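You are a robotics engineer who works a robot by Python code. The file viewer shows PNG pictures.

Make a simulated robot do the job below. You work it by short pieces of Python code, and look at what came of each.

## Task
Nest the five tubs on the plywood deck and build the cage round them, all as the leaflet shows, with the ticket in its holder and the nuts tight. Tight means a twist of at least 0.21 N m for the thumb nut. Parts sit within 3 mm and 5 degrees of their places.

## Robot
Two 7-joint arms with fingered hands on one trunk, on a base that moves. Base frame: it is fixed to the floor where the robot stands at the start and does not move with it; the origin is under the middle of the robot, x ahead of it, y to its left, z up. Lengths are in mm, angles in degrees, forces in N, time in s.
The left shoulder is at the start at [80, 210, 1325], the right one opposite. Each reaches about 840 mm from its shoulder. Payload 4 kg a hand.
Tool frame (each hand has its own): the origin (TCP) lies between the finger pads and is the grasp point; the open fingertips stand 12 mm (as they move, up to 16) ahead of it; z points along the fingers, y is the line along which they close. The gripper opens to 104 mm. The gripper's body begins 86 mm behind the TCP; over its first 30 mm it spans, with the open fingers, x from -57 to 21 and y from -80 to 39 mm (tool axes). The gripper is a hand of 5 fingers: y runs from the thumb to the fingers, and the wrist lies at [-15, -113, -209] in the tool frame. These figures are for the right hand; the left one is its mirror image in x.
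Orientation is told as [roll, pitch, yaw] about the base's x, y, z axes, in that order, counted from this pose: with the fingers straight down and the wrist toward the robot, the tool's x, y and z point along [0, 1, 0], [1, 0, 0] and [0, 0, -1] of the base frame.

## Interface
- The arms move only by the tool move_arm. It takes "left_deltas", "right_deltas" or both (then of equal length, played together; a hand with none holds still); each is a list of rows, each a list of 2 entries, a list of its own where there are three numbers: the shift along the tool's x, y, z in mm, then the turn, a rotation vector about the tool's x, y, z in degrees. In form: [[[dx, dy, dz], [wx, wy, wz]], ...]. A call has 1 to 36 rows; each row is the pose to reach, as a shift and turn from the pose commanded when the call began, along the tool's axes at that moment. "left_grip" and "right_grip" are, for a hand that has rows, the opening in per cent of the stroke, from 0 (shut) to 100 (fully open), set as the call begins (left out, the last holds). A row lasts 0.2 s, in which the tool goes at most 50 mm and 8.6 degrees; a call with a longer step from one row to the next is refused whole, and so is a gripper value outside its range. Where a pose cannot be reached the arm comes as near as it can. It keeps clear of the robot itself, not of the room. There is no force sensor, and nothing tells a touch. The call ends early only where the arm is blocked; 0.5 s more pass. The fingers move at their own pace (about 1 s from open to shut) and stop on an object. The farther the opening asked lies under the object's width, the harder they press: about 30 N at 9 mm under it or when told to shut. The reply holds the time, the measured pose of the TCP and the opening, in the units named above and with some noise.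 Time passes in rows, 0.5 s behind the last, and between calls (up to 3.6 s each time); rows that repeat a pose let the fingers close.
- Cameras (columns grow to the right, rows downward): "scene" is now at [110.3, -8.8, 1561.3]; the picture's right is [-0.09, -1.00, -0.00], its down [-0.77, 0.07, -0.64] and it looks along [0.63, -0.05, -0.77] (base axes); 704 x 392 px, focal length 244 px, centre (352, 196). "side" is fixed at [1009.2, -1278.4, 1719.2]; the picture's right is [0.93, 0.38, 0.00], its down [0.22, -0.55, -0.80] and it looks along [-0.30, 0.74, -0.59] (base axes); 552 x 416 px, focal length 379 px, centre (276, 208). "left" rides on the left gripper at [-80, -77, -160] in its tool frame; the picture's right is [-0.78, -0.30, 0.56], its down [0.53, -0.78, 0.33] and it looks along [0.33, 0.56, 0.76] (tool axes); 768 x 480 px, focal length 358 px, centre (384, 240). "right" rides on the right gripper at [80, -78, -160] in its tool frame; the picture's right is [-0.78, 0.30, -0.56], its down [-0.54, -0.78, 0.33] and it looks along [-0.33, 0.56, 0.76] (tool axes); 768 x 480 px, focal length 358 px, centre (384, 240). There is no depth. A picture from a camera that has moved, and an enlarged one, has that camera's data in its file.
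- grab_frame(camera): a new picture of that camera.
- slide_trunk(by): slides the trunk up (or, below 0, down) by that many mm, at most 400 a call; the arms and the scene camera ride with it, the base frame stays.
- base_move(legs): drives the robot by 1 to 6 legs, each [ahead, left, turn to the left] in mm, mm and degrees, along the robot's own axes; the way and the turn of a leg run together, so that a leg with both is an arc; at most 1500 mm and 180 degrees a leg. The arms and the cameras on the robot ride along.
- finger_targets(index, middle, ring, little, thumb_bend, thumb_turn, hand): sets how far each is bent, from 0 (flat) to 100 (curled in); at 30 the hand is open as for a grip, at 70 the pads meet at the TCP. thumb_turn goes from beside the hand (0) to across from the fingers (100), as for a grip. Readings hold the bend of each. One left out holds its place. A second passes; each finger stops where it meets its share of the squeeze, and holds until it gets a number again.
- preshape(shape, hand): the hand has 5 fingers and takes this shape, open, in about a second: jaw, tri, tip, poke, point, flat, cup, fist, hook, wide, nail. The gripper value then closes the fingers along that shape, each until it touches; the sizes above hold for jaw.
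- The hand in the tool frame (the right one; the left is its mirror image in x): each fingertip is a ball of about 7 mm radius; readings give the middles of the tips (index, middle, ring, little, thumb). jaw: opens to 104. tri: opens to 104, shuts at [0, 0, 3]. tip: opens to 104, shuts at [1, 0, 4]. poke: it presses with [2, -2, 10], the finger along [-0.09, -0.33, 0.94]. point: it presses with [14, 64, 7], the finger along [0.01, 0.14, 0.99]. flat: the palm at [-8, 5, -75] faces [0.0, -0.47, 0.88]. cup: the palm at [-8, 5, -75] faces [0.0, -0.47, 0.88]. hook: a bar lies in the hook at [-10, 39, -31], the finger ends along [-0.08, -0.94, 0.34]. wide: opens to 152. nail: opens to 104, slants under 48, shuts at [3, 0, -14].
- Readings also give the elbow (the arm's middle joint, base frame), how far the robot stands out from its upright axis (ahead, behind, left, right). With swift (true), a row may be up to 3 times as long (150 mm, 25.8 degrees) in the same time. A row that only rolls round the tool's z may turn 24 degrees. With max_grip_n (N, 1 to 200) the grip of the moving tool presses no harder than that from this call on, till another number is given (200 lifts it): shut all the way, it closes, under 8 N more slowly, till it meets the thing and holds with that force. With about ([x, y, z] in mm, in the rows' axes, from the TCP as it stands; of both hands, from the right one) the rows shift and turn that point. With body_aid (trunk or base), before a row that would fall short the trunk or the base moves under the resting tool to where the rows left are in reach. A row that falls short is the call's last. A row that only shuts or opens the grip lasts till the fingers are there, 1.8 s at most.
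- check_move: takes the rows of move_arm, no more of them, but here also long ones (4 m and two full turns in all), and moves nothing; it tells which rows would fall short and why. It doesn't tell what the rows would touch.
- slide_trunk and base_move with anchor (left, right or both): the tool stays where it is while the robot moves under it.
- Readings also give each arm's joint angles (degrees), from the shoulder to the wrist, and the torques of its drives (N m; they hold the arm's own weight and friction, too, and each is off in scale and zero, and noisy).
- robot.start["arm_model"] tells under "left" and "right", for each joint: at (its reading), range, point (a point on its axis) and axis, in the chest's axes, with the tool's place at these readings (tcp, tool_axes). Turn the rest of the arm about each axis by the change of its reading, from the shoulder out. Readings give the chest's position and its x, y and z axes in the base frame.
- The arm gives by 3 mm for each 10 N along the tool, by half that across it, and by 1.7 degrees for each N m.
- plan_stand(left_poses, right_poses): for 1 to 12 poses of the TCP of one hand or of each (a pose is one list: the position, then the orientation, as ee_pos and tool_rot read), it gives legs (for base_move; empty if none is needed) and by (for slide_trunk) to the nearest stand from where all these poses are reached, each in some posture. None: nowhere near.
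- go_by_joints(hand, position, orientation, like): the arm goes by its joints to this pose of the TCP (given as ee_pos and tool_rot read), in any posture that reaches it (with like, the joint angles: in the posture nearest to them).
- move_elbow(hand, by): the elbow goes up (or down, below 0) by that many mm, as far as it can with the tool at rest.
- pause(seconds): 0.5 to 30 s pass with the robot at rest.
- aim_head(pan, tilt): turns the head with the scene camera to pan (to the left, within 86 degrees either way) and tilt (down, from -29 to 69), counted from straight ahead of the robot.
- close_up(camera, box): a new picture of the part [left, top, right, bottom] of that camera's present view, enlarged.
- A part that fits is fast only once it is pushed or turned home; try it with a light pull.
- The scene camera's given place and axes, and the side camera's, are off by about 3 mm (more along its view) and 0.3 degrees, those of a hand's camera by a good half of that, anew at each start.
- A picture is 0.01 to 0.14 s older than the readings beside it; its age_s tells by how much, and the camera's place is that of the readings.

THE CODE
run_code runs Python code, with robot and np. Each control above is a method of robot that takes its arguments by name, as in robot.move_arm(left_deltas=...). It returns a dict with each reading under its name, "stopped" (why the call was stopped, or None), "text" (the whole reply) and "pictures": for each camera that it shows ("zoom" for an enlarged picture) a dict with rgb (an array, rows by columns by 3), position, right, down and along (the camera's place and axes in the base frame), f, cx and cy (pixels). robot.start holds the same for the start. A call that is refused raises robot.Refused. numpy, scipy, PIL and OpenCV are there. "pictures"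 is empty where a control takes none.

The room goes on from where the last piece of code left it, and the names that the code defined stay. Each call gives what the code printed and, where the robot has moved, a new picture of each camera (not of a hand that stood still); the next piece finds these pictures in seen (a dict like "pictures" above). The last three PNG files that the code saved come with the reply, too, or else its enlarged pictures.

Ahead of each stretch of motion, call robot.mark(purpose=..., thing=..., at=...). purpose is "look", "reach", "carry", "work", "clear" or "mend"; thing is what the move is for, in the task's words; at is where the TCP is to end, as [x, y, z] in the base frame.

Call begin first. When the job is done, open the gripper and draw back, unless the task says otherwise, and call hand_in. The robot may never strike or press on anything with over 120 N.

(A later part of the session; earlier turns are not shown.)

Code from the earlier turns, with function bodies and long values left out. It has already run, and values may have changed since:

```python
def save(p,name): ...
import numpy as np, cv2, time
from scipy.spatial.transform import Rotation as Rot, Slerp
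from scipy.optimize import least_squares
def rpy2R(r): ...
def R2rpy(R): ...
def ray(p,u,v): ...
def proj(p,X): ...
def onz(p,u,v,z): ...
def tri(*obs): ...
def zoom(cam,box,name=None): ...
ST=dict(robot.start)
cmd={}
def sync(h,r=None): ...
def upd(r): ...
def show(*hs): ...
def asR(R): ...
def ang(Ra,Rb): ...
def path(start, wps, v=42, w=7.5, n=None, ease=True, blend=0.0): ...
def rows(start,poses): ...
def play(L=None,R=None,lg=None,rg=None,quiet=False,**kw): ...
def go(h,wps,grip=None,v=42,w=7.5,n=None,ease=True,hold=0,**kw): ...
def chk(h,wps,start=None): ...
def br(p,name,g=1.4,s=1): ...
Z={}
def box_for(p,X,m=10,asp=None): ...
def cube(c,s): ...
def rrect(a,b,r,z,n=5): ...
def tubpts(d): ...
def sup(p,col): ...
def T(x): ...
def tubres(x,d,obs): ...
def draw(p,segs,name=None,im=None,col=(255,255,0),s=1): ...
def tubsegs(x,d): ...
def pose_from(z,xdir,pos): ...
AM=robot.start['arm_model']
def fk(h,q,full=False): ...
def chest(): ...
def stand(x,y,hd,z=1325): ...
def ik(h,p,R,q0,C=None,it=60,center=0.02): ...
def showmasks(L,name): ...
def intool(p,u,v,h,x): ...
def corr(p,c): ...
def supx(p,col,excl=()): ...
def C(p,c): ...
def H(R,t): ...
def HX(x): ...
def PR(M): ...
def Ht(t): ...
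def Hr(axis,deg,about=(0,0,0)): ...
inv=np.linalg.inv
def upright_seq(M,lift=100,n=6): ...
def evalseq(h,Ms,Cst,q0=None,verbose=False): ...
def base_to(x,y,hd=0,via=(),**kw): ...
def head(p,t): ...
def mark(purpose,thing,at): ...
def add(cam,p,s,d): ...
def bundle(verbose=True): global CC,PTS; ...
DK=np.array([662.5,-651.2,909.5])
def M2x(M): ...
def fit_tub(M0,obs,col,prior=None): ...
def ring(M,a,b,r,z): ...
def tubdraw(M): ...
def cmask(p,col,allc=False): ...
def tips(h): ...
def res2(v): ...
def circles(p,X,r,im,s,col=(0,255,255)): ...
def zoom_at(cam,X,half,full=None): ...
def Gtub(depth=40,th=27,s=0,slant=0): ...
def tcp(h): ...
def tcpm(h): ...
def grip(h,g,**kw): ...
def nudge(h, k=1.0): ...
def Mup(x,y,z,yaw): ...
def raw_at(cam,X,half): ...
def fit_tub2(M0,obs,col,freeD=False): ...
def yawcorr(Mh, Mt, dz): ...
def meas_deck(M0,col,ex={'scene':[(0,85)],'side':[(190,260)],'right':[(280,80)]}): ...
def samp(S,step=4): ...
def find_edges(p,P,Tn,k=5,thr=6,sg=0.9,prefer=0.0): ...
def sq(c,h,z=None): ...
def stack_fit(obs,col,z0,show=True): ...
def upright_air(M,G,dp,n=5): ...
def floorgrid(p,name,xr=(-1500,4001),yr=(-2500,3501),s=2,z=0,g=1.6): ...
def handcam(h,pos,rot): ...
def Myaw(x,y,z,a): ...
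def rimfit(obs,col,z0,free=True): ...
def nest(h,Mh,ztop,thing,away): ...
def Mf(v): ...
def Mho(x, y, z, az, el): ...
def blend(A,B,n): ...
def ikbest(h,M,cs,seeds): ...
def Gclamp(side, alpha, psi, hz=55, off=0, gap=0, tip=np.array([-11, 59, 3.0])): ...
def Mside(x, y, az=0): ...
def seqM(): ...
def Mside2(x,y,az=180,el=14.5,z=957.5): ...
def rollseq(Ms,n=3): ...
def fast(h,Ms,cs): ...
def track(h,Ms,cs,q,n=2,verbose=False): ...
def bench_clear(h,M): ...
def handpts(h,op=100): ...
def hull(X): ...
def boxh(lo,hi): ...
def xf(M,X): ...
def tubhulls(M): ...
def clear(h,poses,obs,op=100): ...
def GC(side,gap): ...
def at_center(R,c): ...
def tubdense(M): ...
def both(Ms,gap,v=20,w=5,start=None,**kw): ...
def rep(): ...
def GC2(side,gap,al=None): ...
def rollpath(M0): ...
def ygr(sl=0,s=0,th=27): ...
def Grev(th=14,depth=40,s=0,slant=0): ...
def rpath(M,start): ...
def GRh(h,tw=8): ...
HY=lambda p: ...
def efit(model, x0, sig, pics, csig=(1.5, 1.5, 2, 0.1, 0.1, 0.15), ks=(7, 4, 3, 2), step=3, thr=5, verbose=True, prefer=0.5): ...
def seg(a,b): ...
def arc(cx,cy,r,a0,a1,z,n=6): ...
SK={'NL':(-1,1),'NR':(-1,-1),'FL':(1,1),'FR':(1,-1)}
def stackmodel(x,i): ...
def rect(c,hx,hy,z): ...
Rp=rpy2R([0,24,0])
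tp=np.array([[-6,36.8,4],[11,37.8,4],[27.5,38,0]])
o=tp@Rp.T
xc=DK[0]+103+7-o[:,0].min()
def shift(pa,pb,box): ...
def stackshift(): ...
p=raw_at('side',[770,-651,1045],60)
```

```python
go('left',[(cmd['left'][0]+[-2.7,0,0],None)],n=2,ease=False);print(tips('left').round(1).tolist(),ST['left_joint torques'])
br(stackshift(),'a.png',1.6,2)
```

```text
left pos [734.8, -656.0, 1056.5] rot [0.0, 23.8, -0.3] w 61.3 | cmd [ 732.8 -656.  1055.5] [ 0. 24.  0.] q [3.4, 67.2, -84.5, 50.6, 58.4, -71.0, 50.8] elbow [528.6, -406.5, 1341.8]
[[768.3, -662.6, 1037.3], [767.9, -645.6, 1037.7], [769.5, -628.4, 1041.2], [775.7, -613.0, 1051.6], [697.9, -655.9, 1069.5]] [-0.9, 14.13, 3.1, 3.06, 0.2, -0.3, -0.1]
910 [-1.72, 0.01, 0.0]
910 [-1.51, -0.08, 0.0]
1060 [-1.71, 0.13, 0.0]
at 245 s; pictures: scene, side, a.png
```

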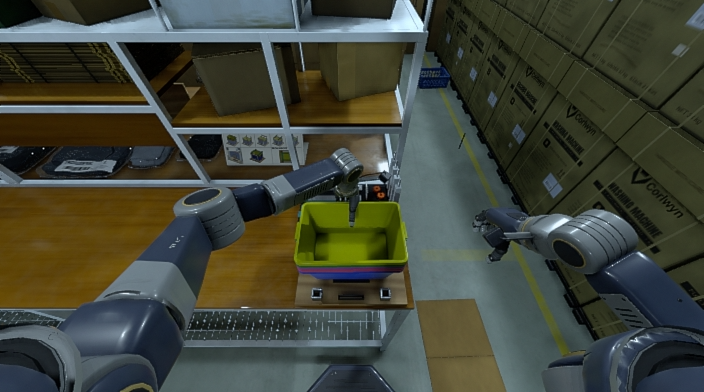

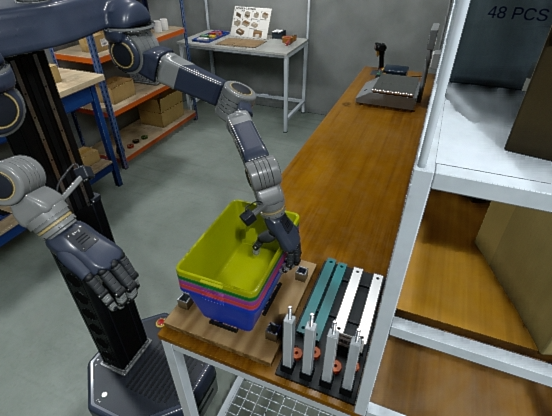

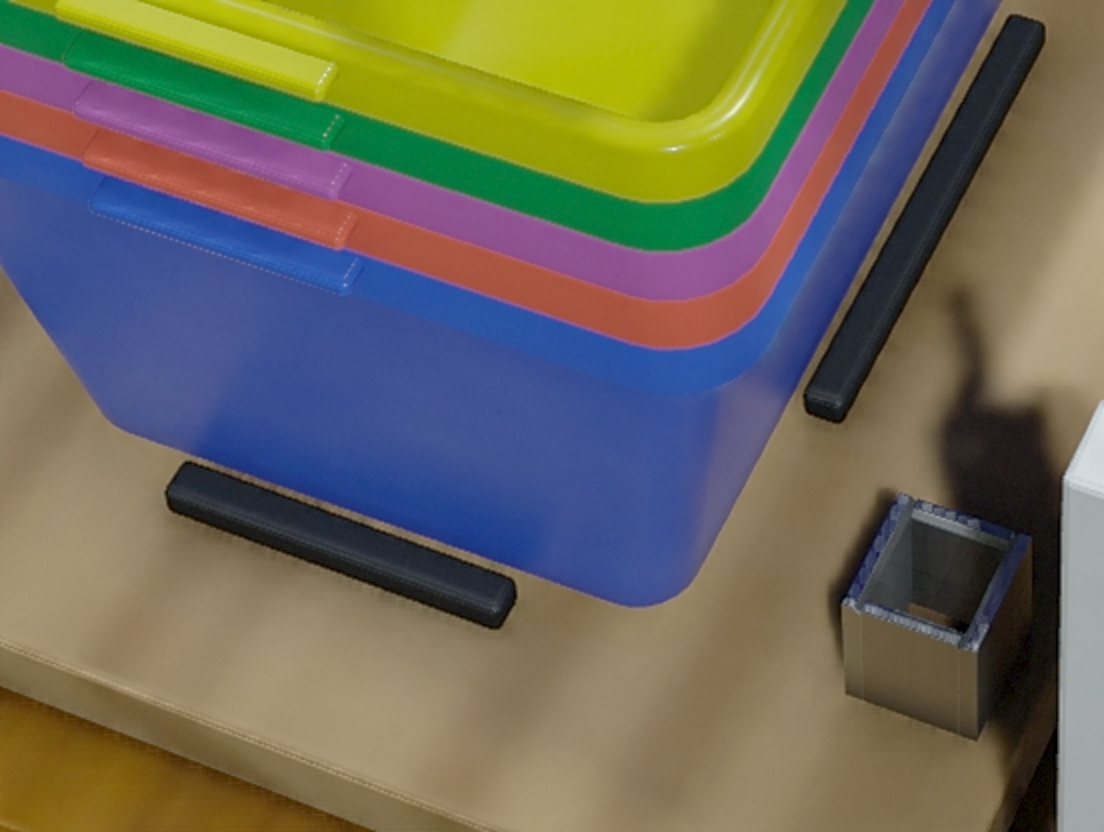

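```python
sP=C(Z['sP'],'side');cP=C(Z['cP'],'scene');lP=Z['l_tray3z'];rP=C(Z['r_tray2'],'right');kS=C(Z['k_side'],'side')
def T2(name,*o):
    X,e=tri(*[(p,u/s,v/s) for p,s,u,v in o]);print(name,X.round(1).tolist(),e);return X
T2('stud1 top',(sP,2.2,391,202),(cP,2,1022,222));T2('stud2 top',(sP,2.2,549,253),(cP,2,1003,106))
T2('stud1 base',(sP,2.2,389,286),(cP,2,1005,309));T2('stud2 base',(sP,2.2,544,340),(cP,2,986,195));T2('stud3 base',(sP,2.2,707,397),(cP,2,968,88))
T2('teal1 R',(sP,2.2,487,351),(lP,1.5,536,607));T2('teal2 R',(sP,2.2,580,399),(lP,1.5,481,503));T2('steel1 R',(sP,2.2,742,354),(lP,1.5,293,481),(rP,1,443,172));T2('steel2 R',(sP,2.2,909,418),(lP,1.5,197,340),(rP,1,474,139))
T2('teal1 L',(kS,2.2,1128,426),(rP,1,233,62));T2('teal2 L',(kS,2.2,1192,454),(rP,1,265,45))
T2('nut1',(sP,2.2,436,531),(lP,1.5,721,413));T2('nut2',(sP,2.2,568,525),(lP,1.5,580,365));T2('nut3',(sP,2.2,719,624),(lP,1.5,503,192),(cP,2,793,411));T2('nut4',(lP,1.5,391,152),(cP,2,743,334))
r3=C(Z['r_tray3'],'right')
for n,uv in dict(t1=(225,83),t2=(254,68),s1=(286,44),s2=(323,17),s1r=(414,178),s2r=(440,148)).items(): print(n,onz(r3,*uv,913))
for uv in[(714,306),(886,363)]: print(onz(sP,uv[0]/2.2,uv[1]/2.2,1110))
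Z['sT']=raw_at('side',[915,-590,910],135);br(Z['sT'],'a.png',1.3,2.2)
Z['sR']=raw_at('side',[1010,-800,1150],400);br(Z['sR'],'b.png',1.3,2)
Z['cR']=raw_at('scene',[1010,-800,1150],330);br(Z['cR'],'c.png',1.3,2)
```

```text
stud1 top [849.0, -813.2, 1112.8] [0.3, 0.3]
stud2 top [894.9, -813.5, 1113.5] [0.3, 0.3]
stud1 base [849.2, -813.8, 1076.7] [0.1, 0.1]
stud2 base [895.6, -814.0, 1076.3] [0.1, 0.1]
stud3 base [942.6, -814.3, 1075.7] [0.2, 0.2]
teal1 R [848.7, -711.0, 914.7] [2.0, 2.0]
teal2 R [884.0, -717.2, 913.7] [2.6, 2.6]
steel1 R [931.5, -678.2, 913.5] [2.0, 2.9, 1.0]
steel2 R [990.7, -681.6, 912.9] [2.2, 3.4, 1.3]
teal1 L [850.6, -456.6, 914.3] [0.5, 0.5]
teal2 L [885.2, -463.1, 914.1] [0.3, 0.3]
nut1 [855.5, -781.2, 912.1] [1.7, 1.7]
nut2 [894.6, -762.4, 911.0] [2.1, 2.1]
nut3 [950.2, -777.4, 911.0] [1.6, 2.8, 1.2]
nut4 [977.3, -761.3, 921.8] [1.9, 1.9]
t1 [ 851.7 -455.1  913. ]
t2 [ 887.3 -462.5  913. ]
s1 [ 935.4 -465.5  913. ]
s2 [ 994.4 -469.7  913. ]
s1r [ 934.6 -680.4  913. ]
s2r [ 991.9 -680.7  913. ]
[ 940.3 -811.  1110. ]
[ 986.8 -811.3 1110. ]
at 245 s; pictures: a.png, b.png, c.png
```

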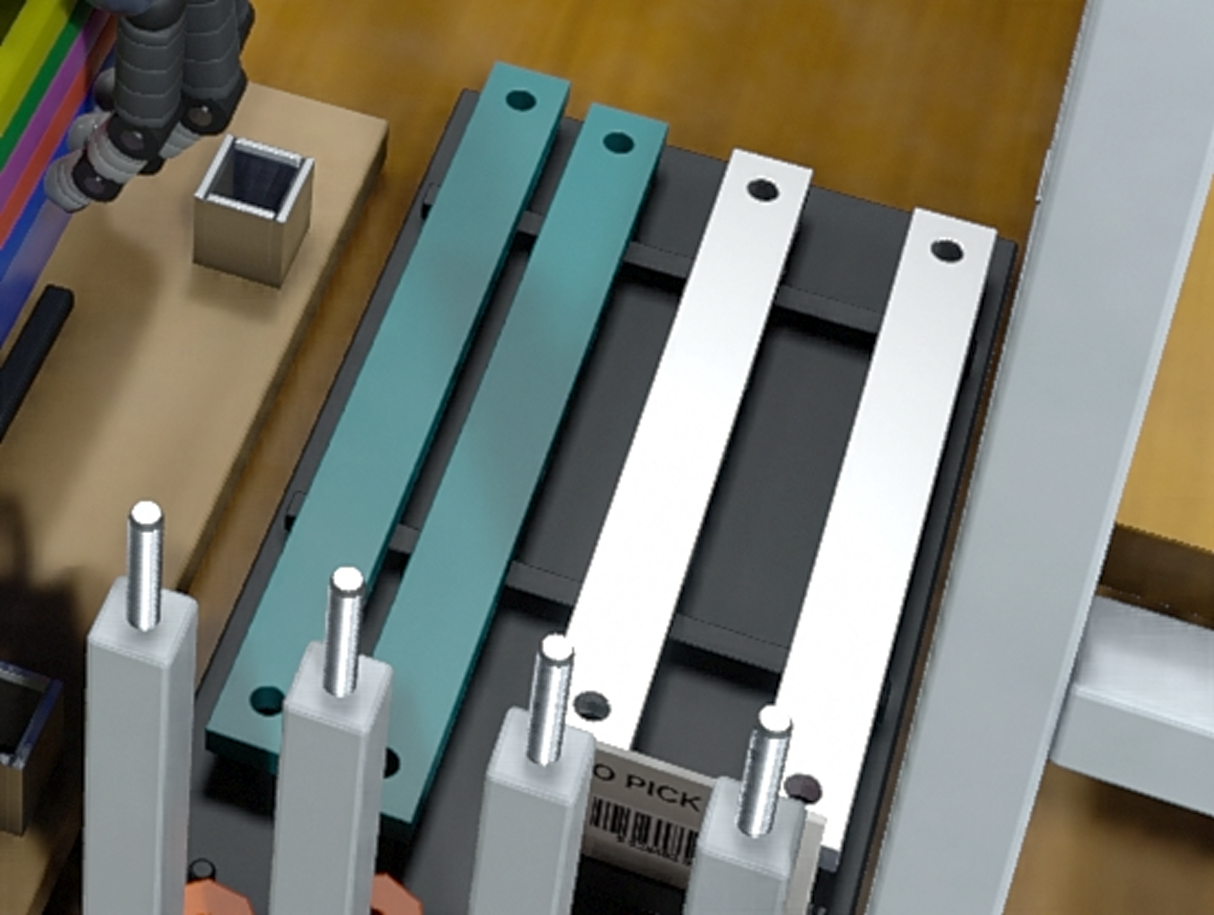

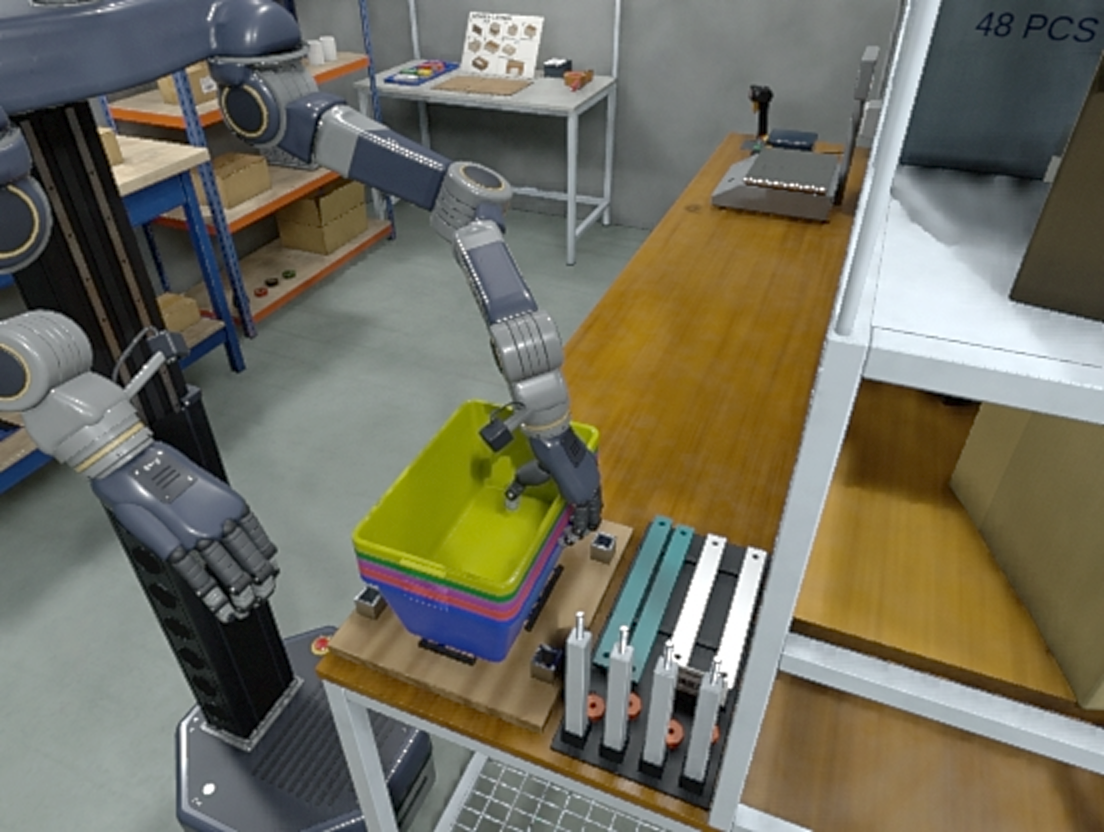

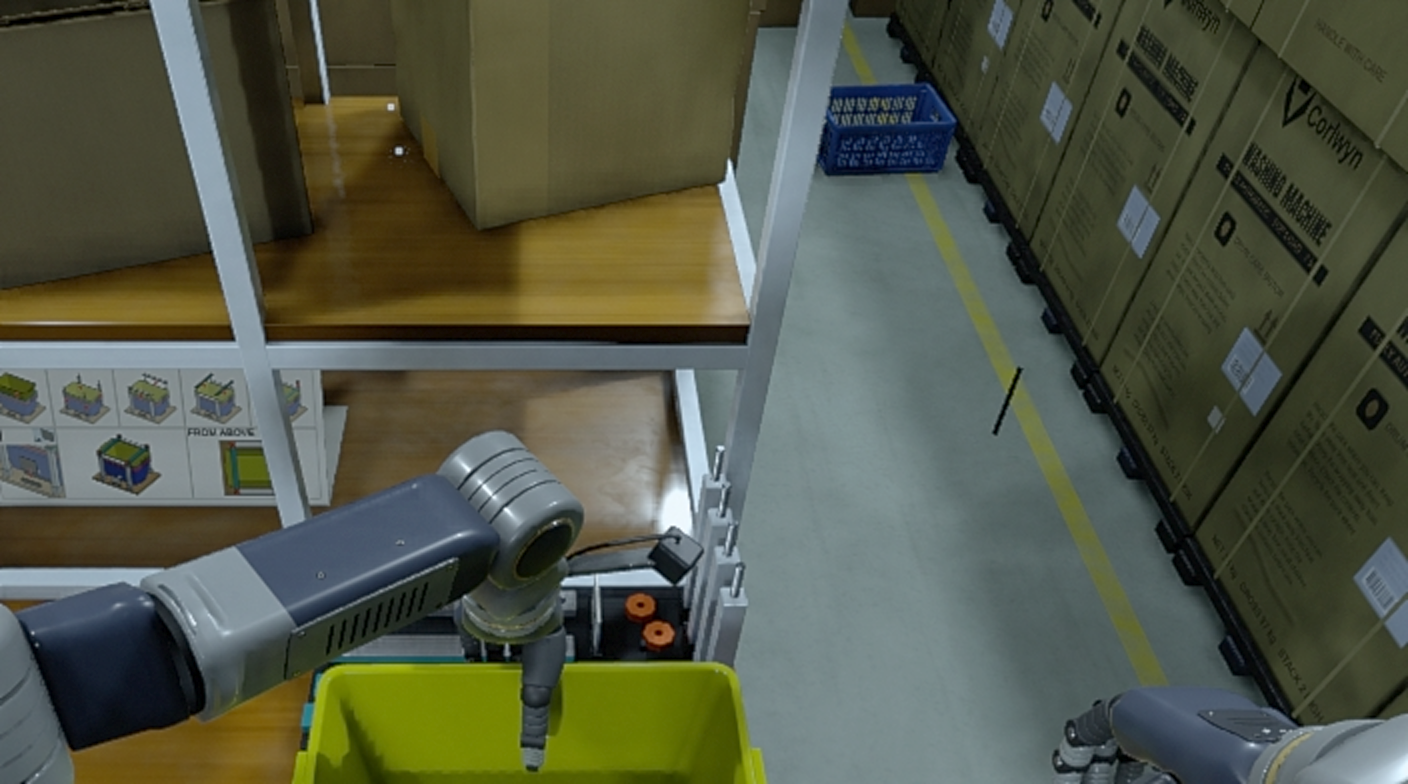

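```python
sR=C(Z['sR'],'side');cR=C(Z['cR'],'scene')
def ony(p,u,v,y): o,d=ray(p,u,v);return o+d*(y-o[1])/d[1]
def onx(p,u,v,x): o,d=ray(p,u,v);return o+d*(x-o[0])/d[0]
for uv in((706,828),(828,340),(868,346),(733,828),(780,668),(783,640)): print(uv,ony(sR,uv[0]/2,uv[1]/2,-850))
for uv in((600,343),(600,369),(600,325),(400,583),(400,597),(748,325),(785,325),(265,325),(230,325)): print(uv,onx(cR,uv[0]/2,uv[1]/2,1025))
print(onz(cR,200,597/2,891),onz(cP,300/2,282/2,891),onz(cP,300/2,235/2,891))
T2('ticket far top',(sP,2.2,927,441),(lP,1.5,203,183));T2('ticket slot near',(cP,2,622,470),(lP,1.5,402,418))
print(ony(lP,340/1.5,352/1.5,-715),ony(sP,745/2.2,386/2.2,-715),ony(sP,912/2.2,530/2.2,-715))
print([k for k in Z])
L=raw_at('left',[1100,-470,1000],120);br(L,'a.png',1.5,1.6)
L=raw_at('scene',[1100,-330,1000],110);br(L,'b.png',1.5,2)
```

```text
(706, 828) [1013.4 -850.   876.4]
(828, 340) [1013.4 -850.  1486. ]
(868, 346) [1036. -850. 1487.]
(733, 828) [1039.6 -850.   897.6]
(780, 668) [1039.6 -850.  1174.7]
(783, 640) [1035.8 -850.  1210. ]
(600, 343) [1025.  -707.8 1192. ]
(600, 369) [1025.  -709.1 1166.5]
(600, 325) [1025. -707. 1209.]
(400, 583) [1025.  -515.7  902.9]
(400, 597) [1025.  -513.7  881.4]
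(748, 325) [1025.  -826.8 1209.1]
(785, 325) [1025.  -856.8 1209.2]
(265, 325) [1025.  -435.9 1208.8]
(230, 325) [1025.  -407.5 1208.7]
[1016.3 -515.3  891. ] [1031.8 -598.2  891. ] [1056.3 -597.5  891. ]
ticket far top [997.8, -716.6, 950.4] [3.2, 3.2]
ticket slot near [917.3, -715.7, 917.8] [2.0, 2.0]
[ 953.7 -715.   903.9] [ 940.  -715.   949.9] [1001.4 -715.   904.3]
['s_all', 's_blue', 's_red', 's_green', 'd_blue', 'd_green', 'l_all', 'r_all', 'l_green', 's_deck', 'd_deck', 'r_deck', 's_deck2', 's_tray2', 'r_blue', 's_end', 's_g2', 'd_g2', 'l_g2', 'r_g2', 'y_scene', 'y_side', 'r_tray1', 'l_tray1', 'r_tray2', 'r_tray3', 'sP', 'cP', 'cD', 'l_tray2', 'l_tray2z', 'r_end', 'l_tray3', 'l_tray3z', 'k_side', 'k_scene', 'k_right', 'k_left', 'f_side', 'f_scene', 'f_side2', 'f_side_b', 'f_scene_b', 'sT', 'sR', 'cR']
at 245 s; pictures: a.png, b.png
```

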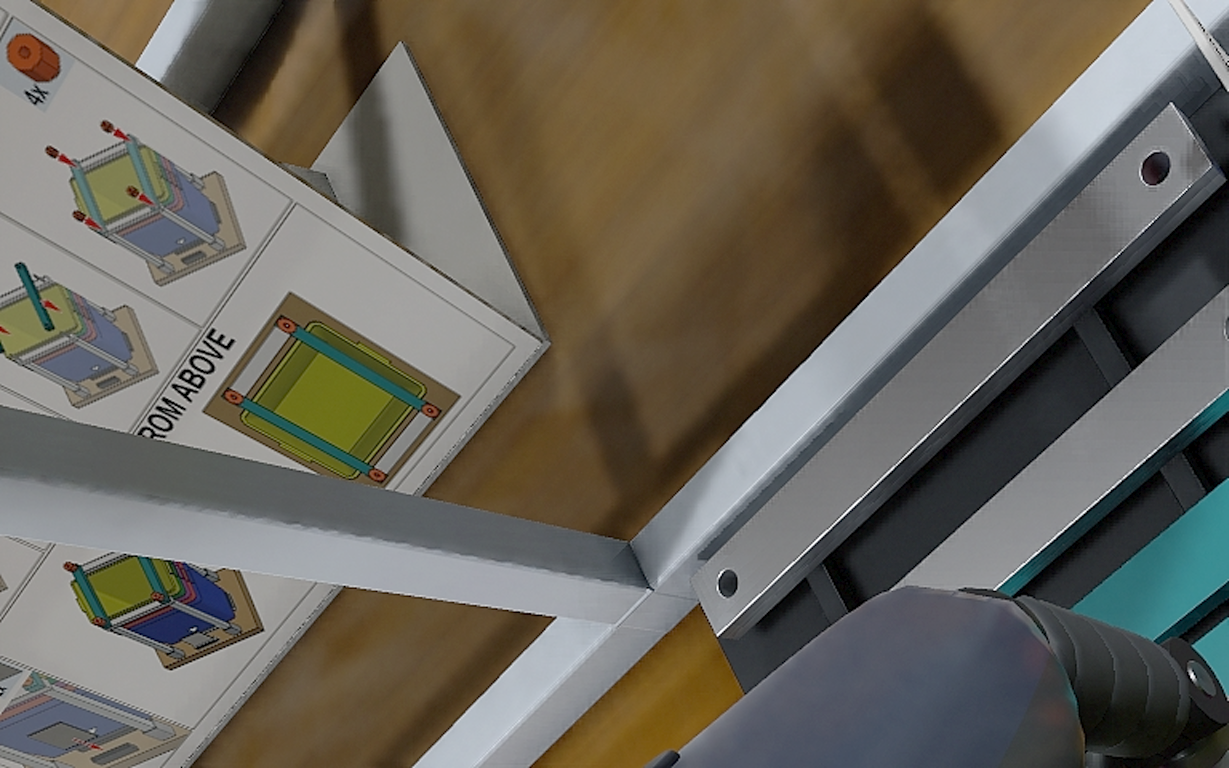

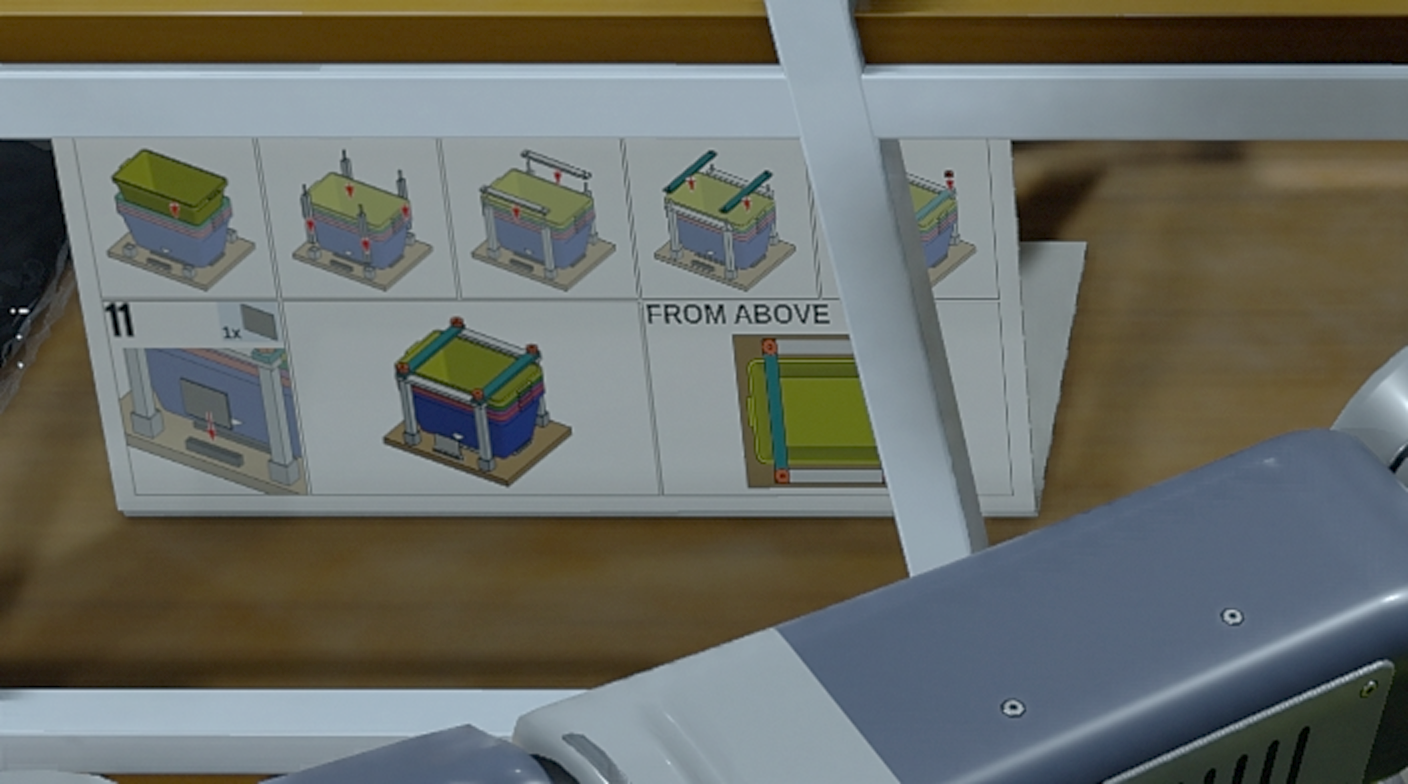

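```python
PX=[849,895.3,942,988.5];PY=-813.8
RACK=[boxh([1014,-852,700],[1042,-824,1900]),boxh([1014,-437,700],[1042,-407,1900]),boxh([1014,-852,1164],[1500,600,1210]),boxh([1014,-852,1460],[1500,600,1490]),boxh([1014,-852,850],[1500,600,906])]
STACK=tubhulls(Mup(DK[0],DK[1],912,0))+[boxh([559,-811,1031],[766,-491,1095])]
SOC={n:np.array([DK[0]+s[0]*126.2,DK[1]+s[1]*105.3]) for n,s in SK.items()}
def posth(x,y,zt): return [boxh([x-10,y-10,891],[x+10,y+10,zt]),boxh([x-4,y-4,zt],[x+4,y+4,zt+37])]
DPOST=sum([posth(*SOC[n],1090) for n in SOC],[])
STEEL=[boxh([x-12.5,-772,1090],[x+12.5,-530,1098]) for x in(536.3,788.7)]
BEN=[boxh([497,-852,850],[1014,1500,896])]
def armpts(pts):
    S,E,W=pts[1],pts[3],pts[5];P=[];r=[]
    for t in np.linspace(.15,1,7): P.append(S+(E-S)*t);r.append(55 if t<1 else 62)
    for t in np.linspace(.15,1,8): P.append(E+(W-E)*t);r.append(44 if t<1 else 52)
    return np.array(P),np.array(r)
def dist(W,r,hs): return min(((W@e[:,:3].T+e[:,3]).max(1)-r).min() for e in hs)
def Rh(yaw,pitch=0,lean=0): # hand frame: yaw about the vertical, pitch (+ = wrist over the TCP), lean about the closing line
    return (Hr([0,0,1],yaw)@Hr([1,0,0],lean)@H(rpy2R([0,pitch,0]),[0,0,0]))[:3,:3]
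def ev(h,p,R,cs,obs,op=35,q0=None):
    s=[q0] if q0 is not None else [[40,50,-50,80,40,-70,0],[40,60,-60,80,60,-80,90],[40,60,-60,80,60,-80,-90]]
    sc,q,pts=ikbest(h,H(R,p),cs,s);A,r=armpts(pts);X,rr=handpts(h,op);k=X[:,2]<-30
    return round(sc),round(dist(A,r,obs)),round(dist(X[k]@R.T+p,rr[k],obs)),q,pts
TASK={}
for i,x in enumerate(PX): TASK['post%d'%(i+1)]=([x,PY,1069],Rh(90,0,-10 if i==3 else 0),RACK+STACK)
for n in SOC: TASK['in'+n]=([*SOC[n],1115],Rh(90),RACK+STACK)
for n,x in(('steel1',933),('steel2',992)): TASK[n]=([x,-590,912],Rh(0,6,15),RACK+STACK+DPOST)
for n,x in(('sN',536),('sF',789)): TASK[n]=([x,-665,1110],Rh(0,6,15),RACK+STACK)
for n,x in(('teal1',850),('teal2',885)): TASK[n]=([x,-595,912],Rh(180,6,-15),RACK+STACK+DPOST+STEEL)
for n,y in(('tL',-546),('tR',-756)): TASK[n]=([662,y,1110],Rh(90,6,-15),RACK+STACK)
TASK['nut1']=([855,-781,908],Rh(90),RACK+STACK+DPOST+STEEL);TASK['nut4']=([982,-765,908],Rh(70),RACK+STACK+DPOST+STEEL)
for n in('steel1','teal1','post4'): print(n,TASK[n][1]@[15,-113,-209])
for st in((620,-1150,90,1325),(700,-1150,90,1325),(780,-1150,90,1325),(680,-1160,65,1325),(600,-1160,45,1325),(700,-1150,90,1420)):
    cs=stand(*st);print(st,' '.join('%s:%d/%d/%d'%(n,*ev('left',np.array(p,float),R,cs,o)[:3]) for n,(p,R,o) in TASK.items()))
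```

```text
steel1 [-90.5 -42.4 216.1]
teal1 [ 90.5 -71.3 208.3]
post4 [ -51.1 -113.   203.2]
(620, -1150, 90, 1325) post1:16/128/30 post2:18/82/14 post3:22/35/14 post4:30/25/14 inNL:36/151/46 inNR:20/175/46 inFL:38/136/43 inFR:18/172/43 steel1:-143/-10/28 steel2:-272/-25/30 sN:41/154/39 sF:45/106/42 teal1:-257/-16/25 teal2:-328/-13/-4 tL:42/131/23 tR:27/145/23 nut1:31/6/-1 nut4:5/33/-12
(700, -1150, 90, 1325) post1:15/128/30 post2:15/82/14 post3:16/35/14 post4:22/25/14 inNL:39/136/46 inNR:14/161/46 inFL:35/128/43 inFR:18/177/43 steel1:6/0/28 steel2:-101/-12/30 sN:36/136/39 sF:46/96/42 teal1:-105/-10/25 teal2:-170/-2/-4 tL:42/116/23 tR:23/137/23 nut1:25/-25/-1 nut4:48/6/-12
(780, -1150, 90, 1325) post1:14/128/30 post2:14/82/14 post3:15/35/14 post4:17/25/14 inNL:42/118/46 inNR:15/140/46 inFL:35/122/43 inFR:20/177/43 steel1:37/-6/28 steel2:18/-17/30 sN:32/121/39 sF:44/85/42 teal1:16/-17/25 teal2:-25/-6/-4 tL:43/96/23 tR:18/117/23 nut1:27/31/-1 nut4:41/-15/-12
(680, -1160, 65, 1325) post1:13/128/30 post2:13/82/14 post3:12/35/14 post4:14/25/14 inNL:32/124/46 inNR:-24/153/46 inFL:27/133/43 inFR:15/177/43 steel1:49/-29/28 steel2:32/-1/30 sN:19/101/39 sF:43/87/42 teal1:14/-22/25 teal2:2/-9/-4 tL:37/110/23 tR:7/140/23 nut1:19/31/-1 nut4:36/-8/-12
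(600, -1160, 45, 1325) post1:13/128/30 post2:13/82/14 post3:11/35/14 post4:11/25/14 inNL:11/124/46 inNR:-136/145/46 inFL:23/142/43 inFR:16/108/43 steel1:57/-47/28 steel2:40/-17/30 sN:5/73/39 sF:37/86/42 teal1:10/-40/25 teal2:16/-21/-4 tL:26/107/23 tR:-3/151/23 nut1:15/17/-1 nut4:33/-6/-12
(700, -1150, 90, 1420) post1:15/122/30 post2:18/82/14 post3:21/35/14 post4:29/25/14 inNL:47/159/46 inNR:18/159/46 inFL:43/168/43 inFR:18/169/43 steel1:-109/-2/28 steel2:-222/-4/30 sN:43/156/39 sF:55/139/42 teal1:-206/0/25 teal2:-270/4/-4 tL:51/131/23 tR:27/128/23 nut1:40/31/-1 nut4:26/33/-12
at 245 s; pictures: none, as the robot has not moved
```

```python
def swivel(h,pts):
    S,E,W=pts[1],pts[3],pts[5];n=(W-S)/np.linalg.norm(W-S);d=np.array([0,0,-1.]);d=d-n*(d@n);d/=np.linalg.norm(d);o=np.cross(n,d)*(1 if h=='left' else -1)
    e=E-S;return np.degrees(np.arctan2(e@o,e@d))
def iksw(h,M,cs,sw,q0):
    c,Rc=cs;p=Rc.T@(M[:3,3]-c);R=Rc.T@M[:3,:3]
    def res(q):
        P,Rt,pts,ax=fk(h,q,True);return np.r_[(P-p),np.degrees(Rot.from_matrix(R@Rt.T).as_rotvec())*3,(swivel(h,pts)-sw+180)%360-180]
    f=least_squares(res,np.array(q0,float),method='lm',max_nfev=200);q=(f.x+180)%360-180;rg=np.array(AM[h]['range'])
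    pts=fk(h,q,True)[2]@Rc.T+c
    return q,np.abs(f.fun[:6]).max(),min((q-rg[:,0]).min(),(rg[:,1]-q).min()),pts
for h in('left','right'):
    pts=fk(h,ST[h+'_joint angles'],True)[2];print(h,swivel(h,pts),np.linalg.norm(pts[3]-pts[1]),np.linalg.norm(pts[5]-pts[3]))
def scan(h,p,R,cs,obs,sws=(0,20,40,60,80),q7=0,op=35):
    o=[];M=H(R,np.array(p,float));q=ikbest(h,M,cs,[[60,30,-50,70,40,-70,q7]])[1]
    for sw in sws[::-1]:
        q2,e,m,pts=iksw(h,M,cs,sw,q);A,r=armpts(pts)
        if e<1:q=q2
        o.append('%d:%s'%(sw,'%d/%d'%(m,dist(A,r,obs)) if e<1 else '--'))
    X,rr=handpts(h,op);k=X[:,2]<-30
    return ' '.join(o[::-1])+' hand %d q7 %d'%(dist(X[k]@R.T+M[:3,3],rr[k],obs),q[6])
OB=RACK+STACK+DPOST+STEEL
for st in((690,-1150,90,1325),(640,-1150,90,1325),(690,-1150,90,1420),(640,-1170,80,1325)):
    cs=stand(*st);print(st)
    for lean in(15,30):
      print(' lean',lean)
      print('  steel1',scan('right',[933,-590,912],Rh(0,6,lean),cs,RACK+STACK+DPOST,q7=90))
      print('  steel2',scan('right',[992,-590,912],Rh(0,4,lean),cs,RACK+STACK+DPOST,q7=90))
      print('  teal1',scan('right',[850,-595,912],Rh(180,7,-lean),cs,OB,q7=-90))
      print('  teal2',scan('right',[885,-595,912],Rh(180,7,-lean),cs,OB,q7=-90))
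print(Rh(0,6,15)@[-15,-113,-209],Rh(180,6,-15)@[-15,-113,-209])
```

```text
left 75.00643614988834 300.6561701050849 300.68401046801296
right 67.9620401946138 300.7182771647425 300.72960365379953
(690, -1150, 90, 1325)
 lean 15
  steel1 0:25/5 20:20/11 40:18/-8 60:20/-41 80:26/-59 hand 28 q7 99
  steel2 0:29/42 20:24/17 40:22/-16 60:23/-47 80:28/-51 hand 15 q7 93
  teal1 0:27/24 20:34/1 40:43/-34 60:53/-49 80:50/-59 hand 5 q7 -97
  teal2 0:25/-10 20:32/-11 40:41/-45 60:51/-32 80:51/-60 hand -5 q7 -101
 lean 30
  steel1 0:38/-8 20:32/-8 40:28/-8 60:25/-30 80:12/-44 hand -4 q7 109
  steel2 0:43/42 20:36/24 40:32/-7 60:31/-36 80:18/-50 hand 1 q7 103
  teal1 0:38/24 20:47/7 40:57/-30 60:53/-46 80:43/-38 hand 13 q7 -105
  teal2 0:36/0 20:44/-10 40:53/-39 60:49/-44 80:44/-37 hand 4 q7 -109
(640, -1150, 90, 1325)
 lean 15
  steel1 0:28/0 20:24/7 40:22/14 60:24/-19 80:29/-38 hand 28 q7 93
  steel2 0:33/31 20:28/39 40:26/6 60:28/-24 80:32/-43 hand 15 q7 87
  teal1 0:24/24 20:31/19 40:40/-8 60:50/-40 80:51/-59 hand 5 q7 -102
  teal2 0:22/-10 20:29/-10 40:38/-24 60:48/-46 80:52/-57 hand -5 q7 -107
 lean 30
  steel1 0:42/-8 20:36/-8 40:33/-8 60:31/-9 80:18/-27 hand -4 q7 102
  steel2 0:47/37 20:41/42 40:38/15 60:37/-14 80:23/-32 hand 1 q7 96
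  teal1 0:35/24 20:43/24 40:51/-6 60:48/-35 80:44/-50 hand 13 q7 -111
  teal2 0:32/0 20:41/0 40:49/-22 60:45/-44 80:45/-41 hand 4 q7 -115
(690, -1150, 90, 1420)
 lean 15
  steel1 0:40/5 20:35/10 40:34/8 60:35/-20 80:26/-53 hand 28 q7 109
  steel2 0:43/42 20:39/27 40:37/0 60:37/-26 80:31/-49 hand 15 q7 103
  teal1 0:41/24 20:47/12 40:49/-18 60:49/-43 80:49/-43 hand 5 q7 -106
  teal2 0:39/-10 20:45/-10 40:48/-34 60:48/-56 80:48/-51 hand -5 q7 -110
 lean 30
  steel1 0:50/-8 20:41/-8 40:30/-8 60:19/-9 80:8/-37 hand -4 q7 121
  steel2 0:56/42 20:46/29 40:35/5 60:24/-18 80:13/-40 hand 1 q7 115
  teal1 0:53/24 20:60/13 40:61/-17 60:56/-43 80:40/-58 hand 13 q7 -116
  teal2 0:50/0 20:57/-2 40:57/-29 60:54/-43 80:41/-57 hand 4 q7 -121
(640, -1170, 80, 1325)
 lean 15
  steel1 0:32/1 20:29/7 40:27/12 60:29/2 80:34/-14 hand 28 q7 97
  steel2 0:36/37 20:32/42 40:31/10 60:32/-8 80:36/-22 hand 15 q7 92
  teal1 0:31/24 20:36/23 40:43/-3 60:45/-22 80:45/-36 hand 5 q7 -104
  teal2 0:30/-10 20:35/-10 40:41/-15 60:42/-38 80:42/-52 hand -5 q7 -108
 lean 30
  steel1 0:44/-8 20:39/-8 40:36/-8 60:33/-8 80:22/-11 hand -4 q7 105
  steel2 0:49/41 20:43/42 40:41/19 60:38/-6 80:27/-20 hand 1 q7 100
  teal1 0:40/24 20:47/24 40:56/-3 60:60/-29 80:50/-44 hand 13 q7 -111
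  teal2 0:38/0 20:45/0 40:54/-22 60:58/-39 80:51/-44 hand 4 q7 -115
[-90.5 -71.3 208.3] [ 90.5 -42.4 216.1]
at 245 s; pictures: none, as the robot has not moved
```

```python
p0=cmd['left'][0];mark('clear','tubs',[470,-320,1150])
WL=[(p0+[14,0,6],None),(p0+[18,2,55],None),(p0+[5,40,100],None),([600,-470,1170],[0,12,-20]),([470,-320,1150],[0,0,-40])]
ps=path(cmd['left'],WL,v=36);print([float(clear('left',[p],{'s':[boxh([755,-811,1031],[766,-491,1095]),boxh([559,-502,1031],[766,-491,1095]),boxh([559,-811,1031],[570,-491,1095])]},op=58)['s'][0]) for p in ps])
go('left',[(p0+[12,0,3],None)]+WL[1:],v=36)
r=upd(robot.preshape(shape='tri',hand='right'));print(ST['right_bend'],ST['right_fingertips'],ST['right_grip_width'])
br(stackshift(),'a.png',1.6,1.2);br(zoom_at('side',cmd['right'][0]+[0,0,50],110),'b.png',1.4,1.5)
```

```text
[6.8, 9.7, 10.2, 35.4, 39.1, 42.8, 46.5, 50.4, 54.2, 56.3, 54.0, 52.0, 72.2, 93.4, 118.5, 128.6]
left pos [471.6, -321.0, 1149.4] rot [-0.1, 0.0, -40.2] w 60.0 | cmd [ 470. -320. 1150.] [  0.   0. -40.] q [106.4, 102.1, -124.0, 119.8, 123.4, -26.5, -59.7] elbow [155.4, -168.8, 1527.4]
[30.0, 30.0, 92.0, 93.0, 34.0, 98.0] [[8.9, 57.8, 3.1], [-8.6, 59.2, 3.9], [-25.3, -7.8, -51.1], [-36.6, -10.5, -57.1], [0.0, -58.9, 2.5]] 97.9
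910 [-1.85, 0.23, 0.0]
910 [-1.56, -0.12, 0.0]
1060 [-1.93, 0.3, 0.0]
at 250 s; pictures: scene, right, left, side, a.png, b.png
```

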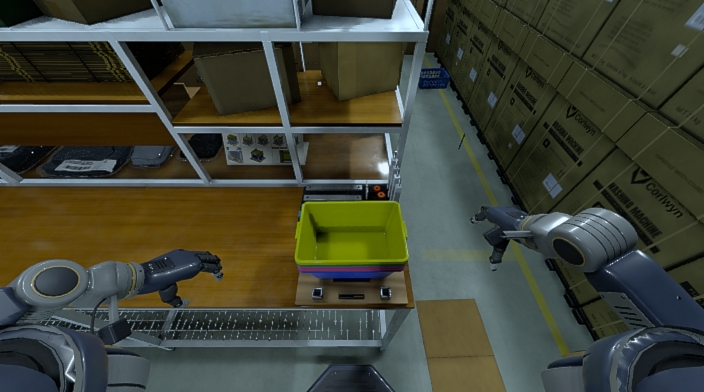

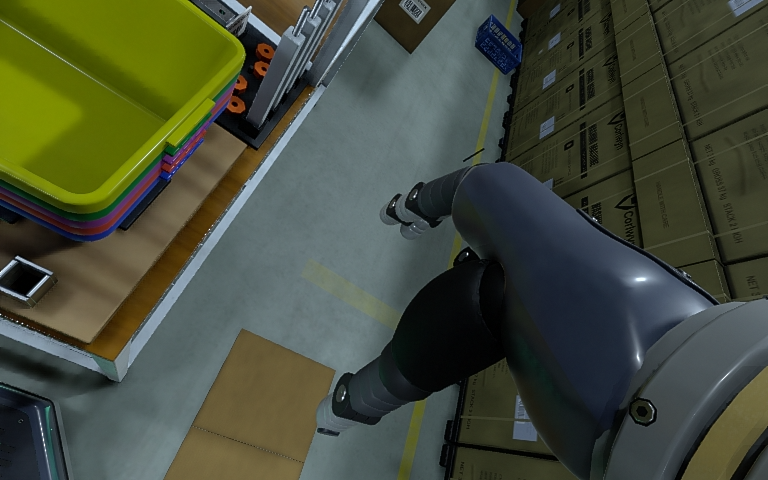

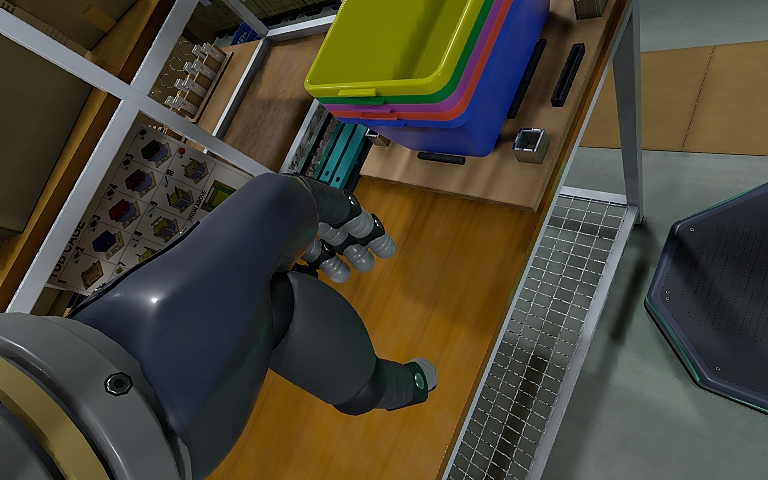

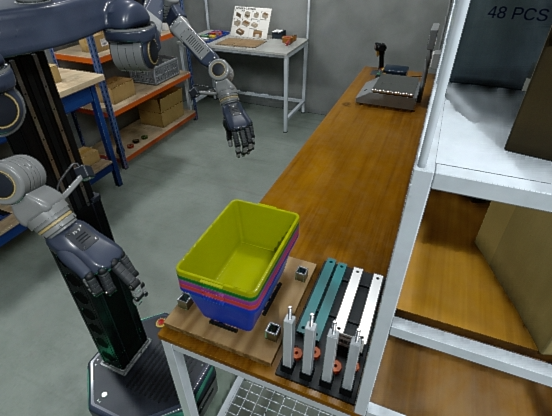

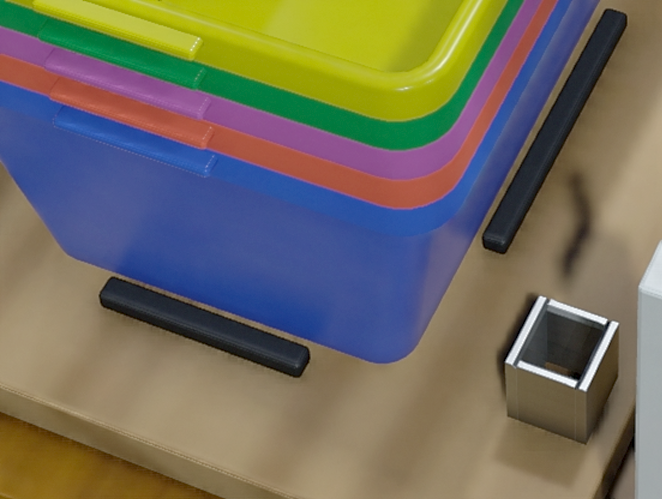

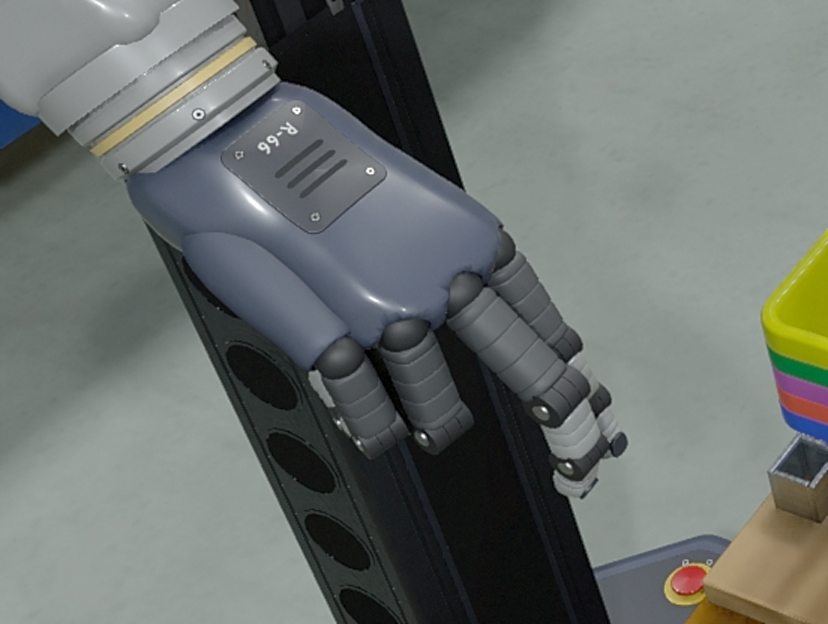

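```python
PH,PRr,SL,SR=10.0,1.5,36.5,4.0   # half width, edge radius, stud length, stud radius
def Mpost(x): # top centre of the square part, tilt about x,y and yaw
    return H(Rot.from_euler('xyz',x[3:6],degrees=True).as_matrix(),x[:3])
def sil(M,cam,z0,z1,h=None,r=None,which=(1,-1)):
    h=PH if h is None else h;r=PRr if r is None else r;c=xf(inv(M),np.array(cam['position']))[:2];out=[]
    for s in which:
        d=-c/np.linalg.norm(c);n=s*np.array([-d[1],d[0]])
        for _ in range(2):
            q=np.sign(n)*(h-r)+r*n;d=(q-c)/np.linalg.norm(q-c);n=s*np.array([-d[1],d[0]])
        out.append(xf(M,np.array([[*q,z0],[*q,z1]])))
    return out
def circ(c,r,a0=0,a1=360,n=13): return arc(c[0],c[1],r,a0,a1,c[2],n)
def postlines(M,cam,z0,z1=-3,h=None,sl=None,which=(1,-1),stud=True):
    sl=SL if sl is None else sl;out=sil(M,cam,z0,z1,h,which=which)
    if stud:
        c=xf(inv(M),np.array(cam['position']));a=np.degrees(np.arctan2(c[1],c[0]))
        out+=sil(M,cam,3,sl-2,SR,SR)+[xf(M,circ([0,0,sl-.4],SR-.4,a+110,a+250,5)),xf(M,circ([0,0,0],SR,a-60,a+60,5))]
    return out
Z['sP2']=raw_at('side',[915,-810,1015],120);Z['cP2']=raw_at('scene',[915,-813,1060],80);Z['rP2']=zoom('right',[190,0,382,120])
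pics=[C(Z['sP2'],'side'),C(Z['cP2'],'scene'),C(Z['rP2'],'right')]
def pm(x,i):
    out=[]
    for k in range(4):
        M=Mpost([x[5*k],x[5*k+1],x[20],*x[5*k+2:5*k+5]])
        if i==0: out+=postlines(M,pics[0],-150,h=x[21],sl=x[22])
        if i==1: out+=postlines(M,pics[1],-60,h=x[21],sl=x[22],which=(1,) if k else(1,-1))
        if i==2 and k==0: out+=postlines(M,pics[2],-140,h=x[21],sl=x[22])
    return out
x0=np.r_[np.concatenate([[x,PY,0,0,0] for x in PX]),1076.5,10,36.5]
xP,pp,sd=efit(pm,x0,np.r_[np.tile([2,2,1,1,3],4),2,.5,1.5],pics,csig=[(.05,)*3+(.005,)*3,(1.5,1.5,1.5,.05,.05,.1),(2,2,2,.1,.1,.1)],ks=(8,5,3,2),step=2)
print(xP[:20].reshape(4,5).round(2).tolist(),xP[20:].round(2).tolist(),sd.round(2).tolist())
for p,n,i in zip(pp,'abc',range(3)): draw(p,pm(xP,i),n+'.png',s=2 if i<2 else 1.5)
```

```text
n [564, 219, 144] of [736, 292, 174] med px 0.13 cam [[0.0, 0.0, -0.0, -0.0, 0.0, 0.0], [-0.06, 0.24, -0.36, -0.0, -0.01, 0.01], [-0.29, -0.06, -0.77, 0.0, 0.02, -0.01]]
[[849.1, -813.31, 0.08, -0.07, -0.4], [895.32, -814.01, 0.73, 0.03, -0.71], [941.38, -813.62, -0.12, -0.23, -0.72], [987.41, -813.68, -0.09, -0.26, -1.78]] [1077.53, 9.91, 35.12] [0.25, 0.61, 0.09, 0.09, 0.54, 0.23, 0.61, 0.33, 0.14, 0.93, 0.16, 0.6, 0.33, 0.09, 0.76, 0.13, 0.6, 0.33, 0.08, 0.68, 0.85, 0.05, 0.42]
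at 250 s; pictures: a.png, b.png, c.png
```

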